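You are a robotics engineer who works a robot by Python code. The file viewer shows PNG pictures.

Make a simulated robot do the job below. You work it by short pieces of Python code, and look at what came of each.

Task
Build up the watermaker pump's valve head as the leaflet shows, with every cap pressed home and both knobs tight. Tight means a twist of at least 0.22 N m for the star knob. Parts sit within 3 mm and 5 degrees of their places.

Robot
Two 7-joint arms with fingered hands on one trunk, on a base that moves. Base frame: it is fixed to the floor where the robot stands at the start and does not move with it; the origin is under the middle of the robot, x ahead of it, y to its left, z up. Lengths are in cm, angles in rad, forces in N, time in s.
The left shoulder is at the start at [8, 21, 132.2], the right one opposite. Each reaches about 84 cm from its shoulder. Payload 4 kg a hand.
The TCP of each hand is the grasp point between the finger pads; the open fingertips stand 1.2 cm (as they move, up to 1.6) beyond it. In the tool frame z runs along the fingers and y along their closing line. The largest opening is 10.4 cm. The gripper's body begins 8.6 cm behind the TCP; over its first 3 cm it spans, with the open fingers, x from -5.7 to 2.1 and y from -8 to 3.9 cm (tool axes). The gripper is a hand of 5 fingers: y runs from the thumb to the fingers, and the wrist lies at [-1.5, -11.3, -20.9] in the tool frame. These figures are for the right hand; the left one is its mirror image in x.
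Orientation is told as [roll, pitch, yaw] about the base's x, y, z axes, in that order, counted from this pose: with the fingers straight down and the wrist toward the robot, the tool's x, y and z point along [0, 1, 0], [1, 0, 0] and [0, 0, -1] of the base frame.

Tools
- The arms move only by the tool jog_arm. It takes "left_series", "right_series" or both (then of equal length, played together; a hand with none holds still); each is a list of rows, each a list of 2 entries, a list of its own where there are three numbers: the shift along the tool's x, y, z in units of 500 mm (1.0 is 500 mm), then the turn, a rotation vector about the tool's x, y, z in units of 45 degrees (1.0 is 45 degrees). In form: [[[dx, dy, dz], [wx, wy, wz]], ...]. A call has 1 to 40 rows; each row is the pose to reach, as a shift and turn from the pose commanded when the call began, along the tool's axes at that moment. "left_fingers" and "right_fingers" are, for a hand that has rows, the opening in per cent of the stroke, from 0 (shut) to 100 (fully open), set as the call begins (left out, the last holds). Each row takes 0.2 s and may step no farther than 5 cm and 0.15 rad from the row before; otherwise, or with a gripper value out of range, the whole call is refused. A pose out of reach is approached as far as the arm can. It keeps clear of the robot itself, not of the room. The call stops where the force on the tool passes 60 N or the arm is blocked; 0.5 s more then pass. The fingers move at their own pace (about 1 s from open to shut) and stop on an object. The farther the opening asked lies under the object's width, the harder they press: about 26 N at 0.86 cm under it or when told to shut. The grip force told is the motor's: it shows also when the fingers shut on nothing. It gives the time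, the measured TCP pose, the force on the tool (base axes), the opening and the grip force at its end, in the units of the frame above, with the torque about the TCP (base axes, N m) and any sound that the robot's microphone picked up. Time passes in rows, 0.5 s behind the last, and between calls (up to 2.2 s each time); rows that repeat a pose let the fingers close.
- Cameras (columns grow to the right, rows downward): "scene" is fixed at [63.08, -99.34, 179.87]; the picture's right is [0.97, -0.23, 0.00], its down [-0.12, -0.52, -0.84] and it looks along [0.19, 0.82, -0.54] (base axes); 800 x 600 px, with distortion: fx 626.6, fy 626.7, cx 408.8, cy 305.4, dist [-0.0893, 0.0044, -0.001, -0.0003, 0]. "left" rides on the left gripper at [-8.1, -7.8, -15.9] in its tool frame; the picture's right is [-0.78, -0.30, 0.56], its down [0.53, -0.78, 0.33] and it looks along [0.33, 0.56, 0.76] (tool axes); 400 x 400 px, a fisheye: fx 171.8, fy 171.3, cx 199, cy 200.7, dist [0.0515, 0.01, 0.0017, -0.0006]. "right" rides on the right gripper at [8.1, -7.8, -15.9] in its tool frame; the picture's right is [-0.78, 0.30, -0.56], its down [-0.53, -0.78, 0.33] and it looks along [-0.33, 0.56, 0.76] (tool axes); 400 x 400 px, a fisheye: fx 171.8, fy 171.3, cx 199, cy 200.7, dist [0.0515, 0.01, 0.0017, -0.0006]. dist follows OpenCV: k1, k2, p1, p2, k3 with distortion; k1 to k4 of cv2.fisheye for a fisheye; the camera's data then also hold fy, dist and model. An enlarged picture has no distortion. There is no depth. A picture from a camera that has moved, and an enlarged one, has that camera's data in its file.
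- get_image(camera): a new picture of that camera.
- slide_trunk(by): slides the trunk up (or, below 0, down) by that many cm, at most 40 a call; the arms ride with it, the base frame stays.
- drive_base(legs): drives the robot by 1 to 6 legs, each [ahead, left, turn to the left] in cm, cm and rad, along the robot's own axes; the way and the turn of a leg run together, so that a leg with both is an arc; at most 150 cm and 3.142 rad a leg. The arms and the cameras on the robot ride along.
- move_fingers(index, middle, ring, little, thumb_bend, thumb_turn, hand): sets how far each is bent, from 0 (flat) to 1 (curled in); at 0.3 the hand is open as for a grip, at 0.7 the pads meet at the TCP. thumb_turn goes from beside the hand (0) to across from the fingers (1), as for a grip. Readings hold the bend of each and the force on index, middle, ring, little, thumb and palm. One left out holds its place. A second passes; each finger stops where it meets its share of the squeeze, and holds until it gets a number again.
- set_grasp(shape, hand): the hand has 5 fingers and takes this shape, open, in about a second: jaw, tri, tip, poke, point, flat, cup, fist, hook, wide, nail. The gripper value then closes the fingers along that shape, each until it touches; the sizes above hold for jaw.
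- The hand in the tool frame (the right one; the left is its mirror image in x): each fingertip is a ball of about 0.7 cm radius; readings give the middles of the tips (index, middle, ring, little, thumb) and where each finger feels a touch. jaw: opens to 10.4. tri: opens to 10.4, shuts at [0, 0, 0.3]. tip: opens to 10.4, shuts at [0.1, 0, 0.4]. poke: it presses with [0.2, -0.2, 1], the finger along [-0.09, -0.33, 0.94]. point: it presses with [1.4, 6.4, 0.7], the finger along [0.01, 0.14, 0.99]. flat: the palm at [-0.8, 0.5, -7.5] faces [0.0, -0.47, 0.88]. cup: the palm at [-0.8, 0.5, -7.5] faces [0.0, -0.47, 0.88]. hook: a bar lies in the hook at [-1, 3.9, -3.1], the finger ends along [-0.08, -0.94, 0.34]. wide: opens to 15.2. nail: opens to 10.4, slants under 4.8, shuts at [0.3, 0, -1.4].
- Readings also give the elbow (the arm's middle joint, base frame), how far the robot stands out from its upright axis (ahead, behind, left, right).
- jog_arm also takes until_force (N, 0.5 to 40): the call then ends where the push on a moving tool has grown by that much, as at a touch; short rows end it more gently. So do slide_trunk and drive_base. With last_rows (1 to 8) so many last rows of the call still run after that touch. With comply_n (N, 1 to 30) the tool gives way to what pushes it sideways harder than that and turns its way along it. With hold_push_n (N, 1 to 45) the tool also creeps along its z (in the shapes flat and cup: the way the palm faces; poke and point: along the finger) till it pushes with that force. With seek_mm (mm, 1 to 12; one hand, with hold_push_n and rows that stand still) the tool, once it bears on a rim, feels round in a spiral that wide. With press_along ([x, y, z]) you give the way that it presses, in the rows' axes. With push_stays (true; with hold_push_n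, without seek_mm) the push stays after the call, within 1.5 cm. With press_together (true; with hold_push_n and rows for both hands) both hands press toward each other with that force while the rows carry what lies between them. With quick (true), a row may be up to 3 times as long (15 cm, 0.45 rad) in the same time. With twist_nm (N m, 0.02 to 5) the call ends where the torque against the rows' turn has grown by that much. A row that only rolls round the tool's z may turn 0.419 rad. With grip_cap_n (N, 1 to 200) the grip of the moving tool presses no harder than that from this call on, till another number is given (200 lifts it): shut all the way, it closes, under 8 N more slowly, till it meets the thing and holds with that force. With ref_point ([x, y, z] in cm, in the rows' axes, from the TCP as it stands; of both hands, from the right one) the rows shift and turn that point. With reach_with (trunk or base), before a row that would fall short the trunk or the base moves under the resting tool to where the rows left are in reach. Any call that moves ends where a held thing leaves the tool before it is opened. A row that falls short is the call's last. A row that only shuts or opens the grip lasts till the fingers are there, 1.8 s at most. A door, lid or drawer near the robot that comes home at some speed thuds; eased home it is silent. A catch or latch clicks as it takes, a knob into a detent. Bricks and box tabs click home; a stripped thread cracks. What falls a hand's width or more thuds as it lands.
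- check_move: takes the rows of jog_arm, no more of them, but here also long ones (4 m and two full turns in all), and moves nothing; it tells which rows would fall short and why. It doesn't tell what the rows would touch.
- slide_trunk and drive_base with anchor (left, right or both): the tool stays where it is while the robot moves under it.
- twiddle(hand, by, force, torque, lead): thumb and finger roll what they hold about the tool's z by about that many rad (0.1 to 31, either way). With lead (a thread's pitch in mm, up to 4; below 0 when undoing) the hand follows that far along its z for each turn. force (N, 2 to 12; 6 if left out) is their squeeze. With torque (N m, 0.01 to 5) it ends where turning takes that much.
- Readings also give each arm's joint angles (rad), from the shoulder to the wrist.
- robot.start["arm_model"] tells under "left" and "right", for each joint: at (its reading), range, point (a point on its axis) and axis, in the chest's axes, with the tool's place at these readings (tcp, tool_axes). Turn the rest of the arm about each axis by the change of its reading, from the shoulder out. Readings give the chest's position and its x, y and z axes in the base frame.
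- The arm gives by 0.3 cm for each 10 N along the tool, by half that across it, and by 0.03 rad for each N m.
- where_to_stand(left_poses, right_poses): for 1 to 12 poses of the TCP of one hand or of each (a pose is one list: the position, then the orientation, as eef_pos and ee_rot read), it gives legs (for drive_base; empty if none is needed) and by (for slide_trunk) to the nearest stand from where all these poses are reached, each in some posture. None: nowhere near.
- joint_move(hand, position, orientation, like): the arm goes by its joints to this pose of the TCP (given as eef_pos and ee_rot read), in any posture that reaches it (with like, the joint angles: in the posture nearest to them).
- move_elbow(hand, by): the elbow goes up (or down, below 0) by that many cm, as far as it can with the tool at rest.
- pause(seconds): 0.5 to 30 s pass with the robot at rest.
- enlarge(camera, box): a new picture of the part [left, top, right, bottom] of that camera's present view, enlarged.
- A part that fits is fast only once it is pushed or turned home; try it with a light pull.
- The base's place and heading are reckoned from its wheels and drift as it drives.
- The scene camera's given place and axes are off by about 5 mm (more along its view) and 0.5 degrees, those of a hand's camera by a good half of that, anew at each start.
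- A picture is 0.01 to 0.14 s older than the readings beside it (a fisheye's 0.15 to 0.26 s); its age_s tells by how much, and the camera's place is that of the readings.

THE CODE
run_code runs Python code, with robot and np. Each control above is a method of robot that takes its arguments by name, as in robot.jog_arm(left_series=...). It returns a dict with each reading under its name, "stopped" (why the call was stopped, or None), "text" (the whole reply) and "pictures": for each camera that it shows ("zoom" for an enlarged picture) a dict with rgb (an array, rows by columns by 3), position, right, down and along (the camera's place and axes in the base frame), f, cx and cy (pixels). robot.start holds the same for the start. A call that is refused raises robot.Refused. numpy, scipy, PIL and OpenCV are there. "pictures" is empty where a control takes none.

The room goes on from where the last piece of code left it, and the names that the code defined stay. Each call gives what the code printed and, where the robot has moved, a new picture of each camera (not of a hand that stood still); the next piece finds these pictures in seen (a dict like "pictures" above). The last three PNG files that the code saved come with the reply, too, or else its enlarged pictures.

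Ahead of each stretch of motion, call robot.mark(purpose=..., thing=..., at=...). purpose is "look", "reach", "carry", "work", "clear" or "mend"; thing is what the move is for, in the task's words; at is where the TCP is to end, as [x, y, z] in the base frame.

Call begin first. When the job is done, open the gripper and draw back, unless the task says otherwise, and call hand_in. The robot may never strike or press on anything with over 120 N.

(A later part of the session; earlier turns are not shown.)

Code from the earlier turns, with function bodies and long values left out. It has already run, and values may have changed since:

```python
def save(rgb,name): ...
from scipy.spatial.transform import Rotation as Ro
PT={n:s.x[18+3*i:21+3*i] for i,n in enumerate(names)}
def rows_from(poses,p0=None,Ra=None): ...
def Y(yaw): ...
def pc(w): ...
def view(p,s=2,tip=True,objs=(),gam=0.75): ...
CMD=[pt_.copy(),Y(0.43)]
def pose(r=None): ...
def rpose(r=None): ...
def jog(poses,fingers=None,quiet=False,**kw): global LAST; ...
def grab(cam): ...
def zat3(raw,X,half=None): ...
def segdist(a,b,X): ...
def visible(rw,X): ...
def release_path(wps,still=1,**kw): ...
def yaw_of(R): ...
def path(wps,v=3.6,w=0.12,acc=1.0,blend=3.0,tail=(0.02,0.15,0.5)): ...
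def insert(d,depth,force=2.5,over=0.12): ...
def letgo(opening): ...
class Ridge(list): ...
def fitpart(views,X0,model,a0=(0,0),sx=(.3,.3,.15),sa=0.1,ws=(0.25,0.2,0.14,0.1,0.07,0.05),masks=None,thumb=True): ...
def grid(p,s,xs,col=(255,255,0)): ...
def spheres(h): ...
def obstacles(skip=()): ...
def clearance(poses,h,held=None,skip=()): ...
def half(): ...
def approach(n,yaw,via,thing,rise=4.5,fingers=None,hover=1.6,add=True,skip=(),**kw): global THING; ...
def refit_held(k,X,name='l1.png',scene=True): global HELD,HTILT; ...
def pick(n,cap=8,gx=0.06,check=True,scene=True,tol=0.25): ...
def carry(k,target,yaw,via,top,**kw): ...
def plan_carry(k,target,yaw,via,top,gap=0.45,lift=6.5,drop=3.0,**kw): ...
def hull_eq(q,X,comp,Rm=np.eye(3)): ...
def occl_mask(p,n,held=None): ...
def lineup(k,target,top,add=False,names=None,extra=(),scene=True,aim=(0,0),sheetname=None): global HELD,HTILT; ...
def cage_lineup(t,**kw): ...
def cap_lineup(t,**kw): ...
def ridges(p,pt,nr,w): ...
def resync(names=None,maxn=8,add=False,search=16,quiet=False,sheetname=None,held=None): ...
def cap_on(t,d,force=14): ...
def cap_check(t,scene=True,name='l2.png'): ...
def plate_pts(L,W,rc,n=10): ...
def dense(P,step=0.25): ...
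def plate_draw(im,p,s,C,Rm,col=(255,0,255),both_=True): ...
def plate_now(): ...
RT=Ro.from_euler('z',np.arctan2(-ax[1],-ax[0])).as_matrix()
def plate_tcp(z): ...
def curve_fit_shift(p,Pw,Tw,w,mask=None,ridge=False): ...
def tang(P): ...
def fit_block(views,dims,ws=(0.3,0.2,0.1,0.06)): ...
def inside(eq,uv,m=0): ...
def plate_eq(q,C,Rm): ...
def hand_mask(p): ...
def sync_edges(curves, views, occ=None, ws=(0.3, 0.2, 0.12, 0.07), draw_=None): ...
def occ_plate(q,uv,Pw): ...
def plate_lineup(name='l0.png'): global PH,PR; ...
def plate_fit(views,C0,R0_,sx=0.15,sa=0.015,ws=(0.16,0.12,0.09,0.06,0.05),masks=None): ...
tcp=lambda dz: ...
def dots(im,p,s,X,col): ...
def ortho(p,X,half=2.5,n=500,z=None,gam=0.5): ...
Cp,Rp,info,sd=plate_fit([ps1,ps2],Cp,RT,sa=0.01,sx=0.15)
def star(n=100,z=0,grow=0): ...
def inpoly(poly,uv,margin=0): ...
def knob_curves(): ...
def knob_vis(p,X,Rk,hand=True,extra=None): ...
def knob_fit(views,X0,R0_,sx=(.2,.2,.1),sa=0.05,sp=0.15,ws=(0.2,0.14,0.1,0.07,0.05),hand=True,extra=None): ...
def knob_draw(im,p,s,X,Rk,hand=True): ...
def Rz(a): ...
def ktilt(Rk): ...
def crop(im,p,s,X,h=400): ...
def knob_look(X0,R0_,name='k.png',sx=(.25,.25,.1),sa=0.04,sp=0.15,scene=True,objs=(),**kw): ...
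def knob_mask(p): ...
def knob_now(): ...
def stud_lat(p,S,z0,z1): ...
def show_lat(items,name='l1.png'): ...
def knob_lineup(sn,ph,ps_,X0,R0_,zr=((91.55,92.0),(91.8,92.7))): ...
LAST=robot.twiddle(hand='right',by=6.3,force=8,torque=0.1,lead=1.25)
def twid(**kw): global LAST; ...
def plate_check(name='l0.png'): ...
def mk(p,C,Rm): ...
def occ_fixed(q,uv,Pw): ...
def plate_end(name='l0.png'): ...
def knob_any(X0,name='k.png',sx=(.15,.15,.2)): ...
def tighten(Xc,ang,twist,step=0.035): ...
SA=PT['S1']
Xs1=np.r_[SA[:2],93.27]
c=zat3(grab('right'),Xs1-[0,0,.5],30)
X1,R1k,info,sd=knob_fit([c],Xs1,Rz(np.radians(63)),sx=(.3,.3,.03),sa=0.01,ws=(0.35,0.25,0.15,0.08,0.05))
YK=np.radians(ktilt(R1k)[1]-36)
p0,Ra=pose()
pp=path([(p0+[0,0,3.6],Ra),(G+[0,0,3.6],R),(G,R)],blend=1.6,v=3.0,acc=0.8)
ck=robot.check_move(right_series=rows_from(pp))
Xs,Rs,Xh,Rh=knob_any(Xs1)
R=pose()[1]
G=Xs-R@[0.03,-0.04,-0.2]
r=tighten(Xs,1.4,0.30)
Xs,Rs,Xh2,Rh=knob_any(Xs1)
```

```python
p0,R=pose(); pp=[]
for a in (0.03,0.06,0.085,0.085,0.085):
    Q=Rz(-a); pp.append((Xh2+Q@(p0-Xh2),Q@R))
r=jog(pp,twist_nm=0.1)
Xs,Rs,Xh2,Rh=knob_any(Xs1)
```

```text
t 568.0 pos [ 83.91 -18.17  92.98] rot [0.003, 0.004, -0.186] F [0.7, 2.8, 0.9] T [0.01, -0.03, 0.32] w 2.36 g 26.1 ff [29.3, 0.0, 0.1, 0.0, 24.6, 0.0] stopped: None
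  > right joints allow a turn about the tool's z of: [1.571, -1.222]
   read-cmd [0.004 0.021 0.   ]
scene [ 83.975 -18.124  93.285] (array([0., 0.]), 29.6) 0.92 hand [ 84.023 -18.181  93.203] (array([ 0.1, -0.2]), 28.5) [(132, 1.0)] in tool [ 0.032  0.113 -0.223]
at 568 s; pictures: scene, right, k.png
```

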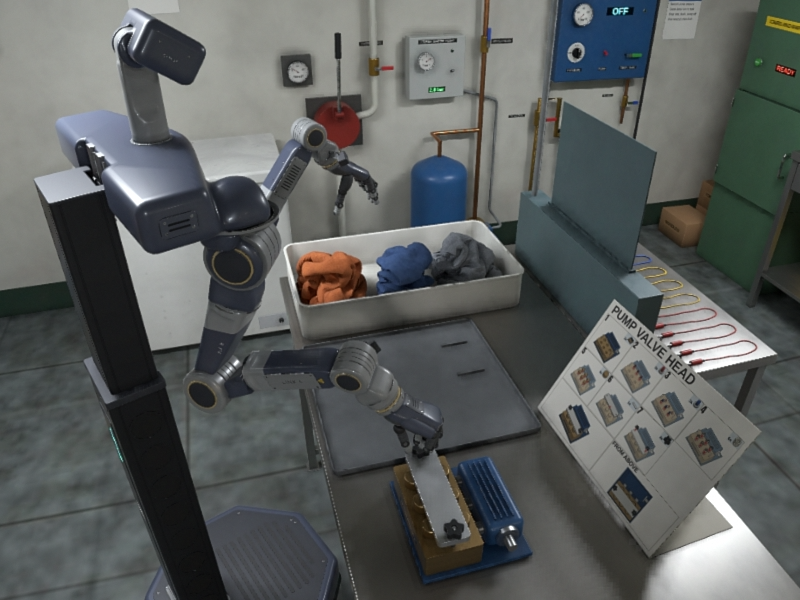

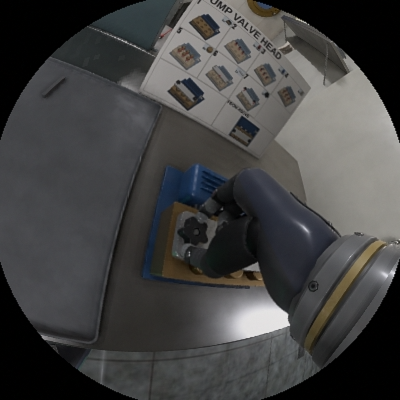

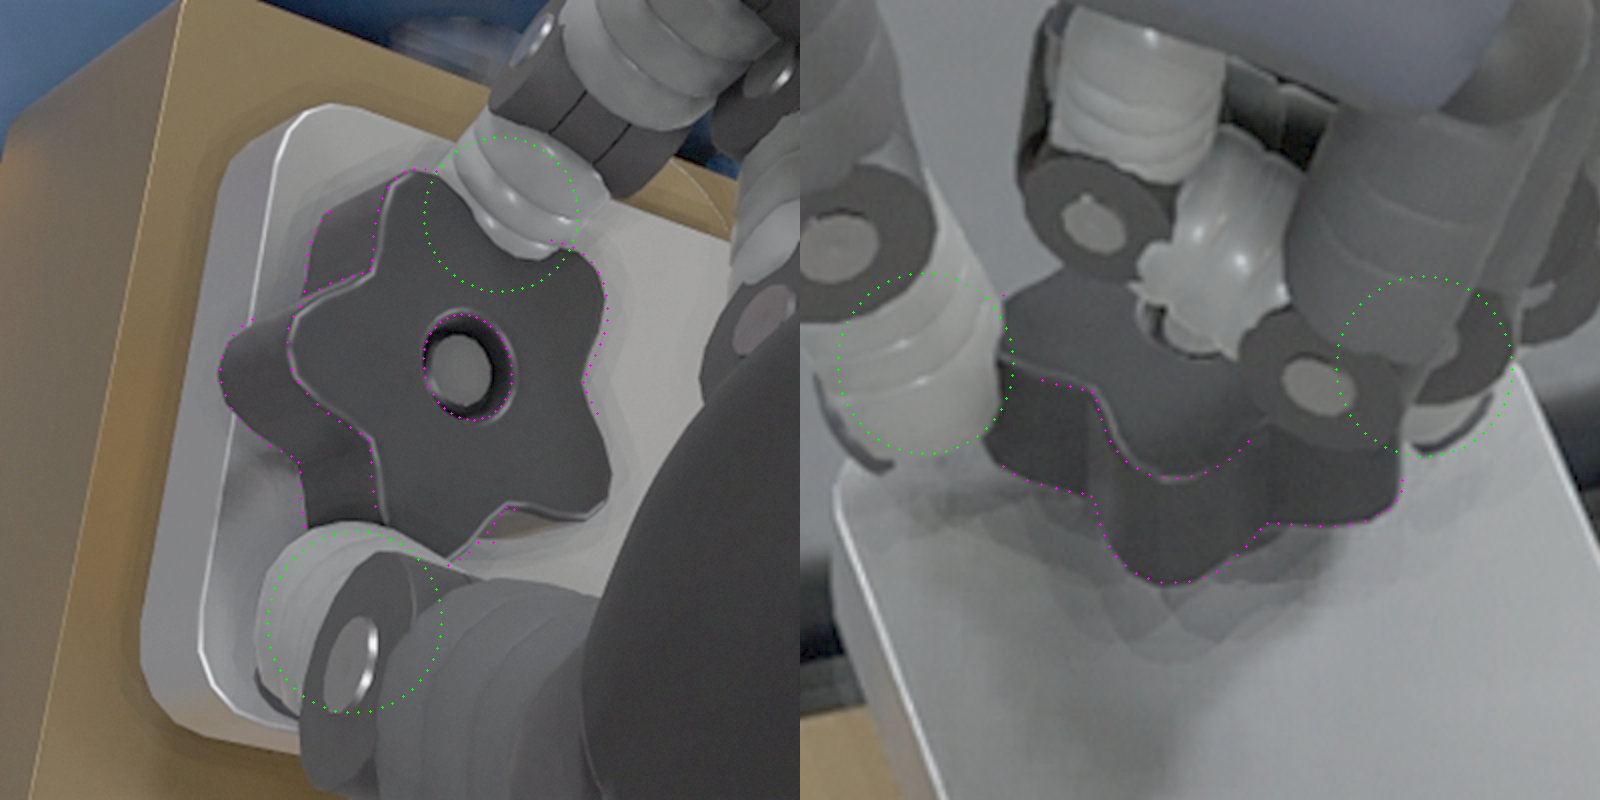

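```python
p0,Ra=pose(); E=np.array([76,-20,107.0])
pp=path([(p0+[0,0,5],Ra),(E,Y(0.1))],blend=3)
ck=robot.check_move(right_series=rows_from(pp)); print(ck['text'].split('right fingertips')[0].strip()); assert 'every row is in reach' in ck['text']
robot.mark(purpose='clear',thing='star knob',at=[float(v) for v in E])
r=jog([pose()],fingers=pc(6.0),quiet=True); print(r['right_width'],r['right_finger forces']); assert max(r['right_finger forces'])<1
r=jog(pp,fingers=100)
srw=grab('scene'); rw=grab('right')
for sn,a_ in (('S1',29),('S2',2)):
    p=zat3(srw,PT[sn]); X,Rk,info,sd=knob_fit([p],np.r_[PT[sn][:2],93.28],Rz(np.radians(a_)),sx=(.05,.005,.15),sa=0.02,sp=0.2,hand=False); print(sn,X,ktilt(Rk),info)
a=zat3(srw,Cp+[0,6,-1]); b=zat3(srw,Cp+[0,-6,-1])
mm=lambda Q:(np.abs(Q[:,0])<6.5)|((Q[:,0]>9.95))
C,Rm,info,sd=plate_fit([a,b],Cp,RT,sa=0.01,sx=0.15,masks=[mm,mm]); print('plate',C,Ro.from_matrix(Rm@RT.T).as_rotvec()*57.3,info,'nominal xy',(PT['S1']+PT['S2'])[:2]/2)
save(np.hstack([view(a,1.1,tip=False),view(b,1.1,tip=False)]),'l0.png')
save(view(zat3(rw,Cp,60),2.2,tip=False),'l1.png')
```

```text
every row is in reach
6.03 [0.0, 0.1, 0.0, 0.0, 0.0, 0.0]
t 573.6 pos [ 75.84 -20.04 107.04] rot [0.003, 0.002, 0.092] F [0.2, 0.9, -0.2] T [0.02, 0.01, -0.01] w 9.87 g 0.0 ff [0.1, 0.1, 0.0, 0.0, 0.0, 0.1] stopped: None
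  > right joints allow a turn about the tool's z of: [0.175, -1.92]
   read-cmd [-0.16 -0.04  0.04]
S1 [ 83.97  -18.124  93.257] (array([0.4, 0.4]), 29.8) [(180, 0.99)]
S2 [ 84.927 -36.899  93.283] (array([0.2, 0.2]), 2.7) [(178, 1.0)]
plate [ 84.365 -27.387  91.47 ] [ 0.016 -0.413 -0.244] [1.0, 1.0, array([0.086, 0.   ])] nominal xy [ 84.44  -27.512]
at 574 s; pictures: scene, right, l0.png, l1.png
```

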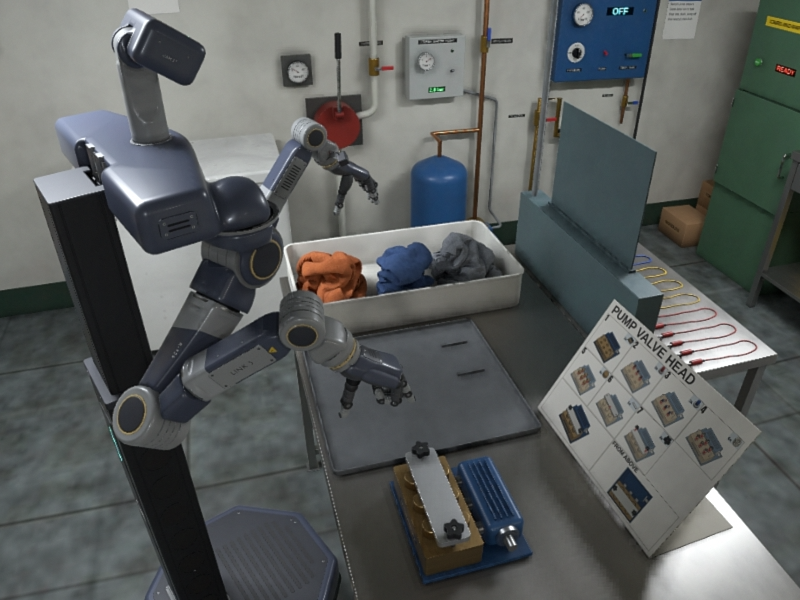

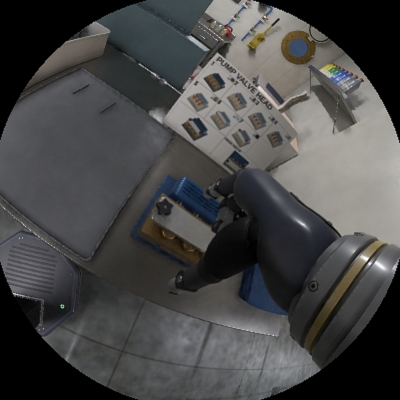

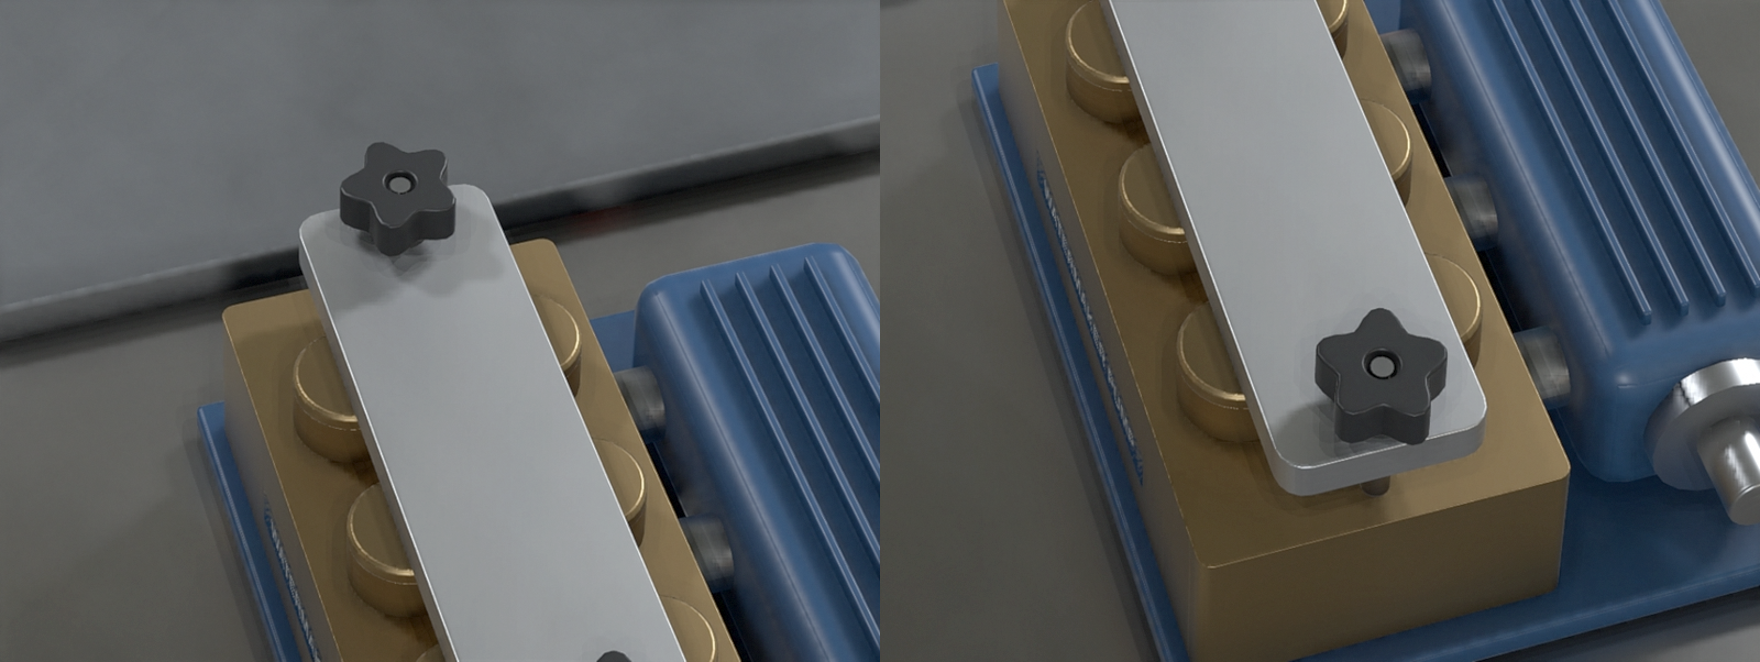

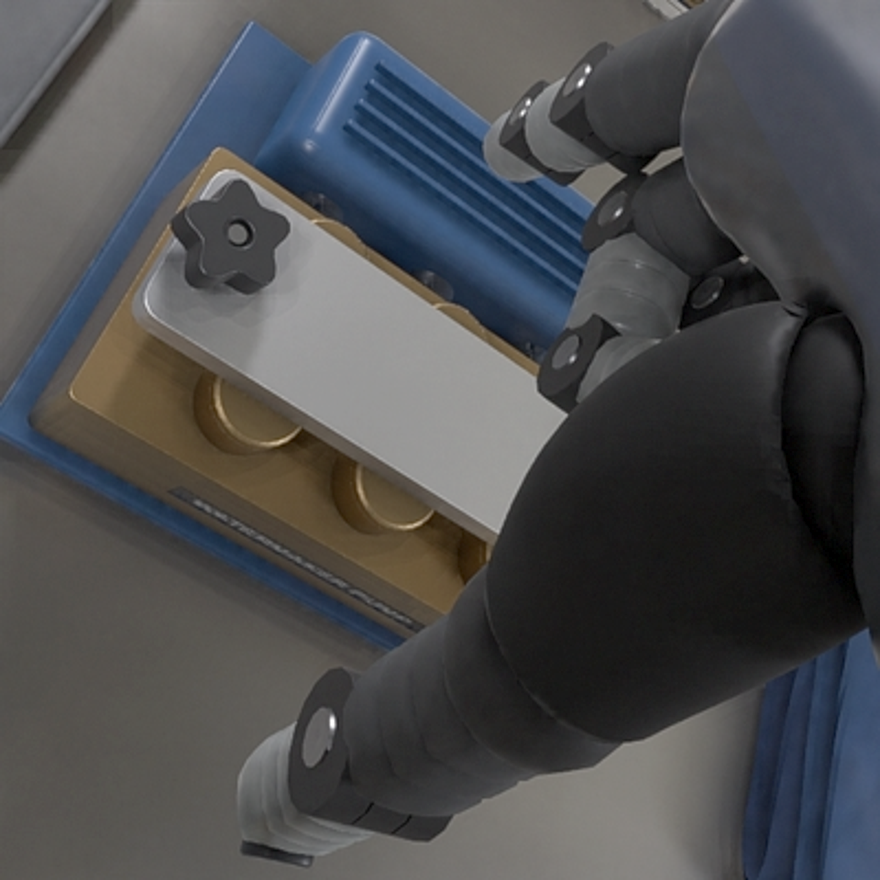

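Request:
hand_in()

```text
Handed in.
```

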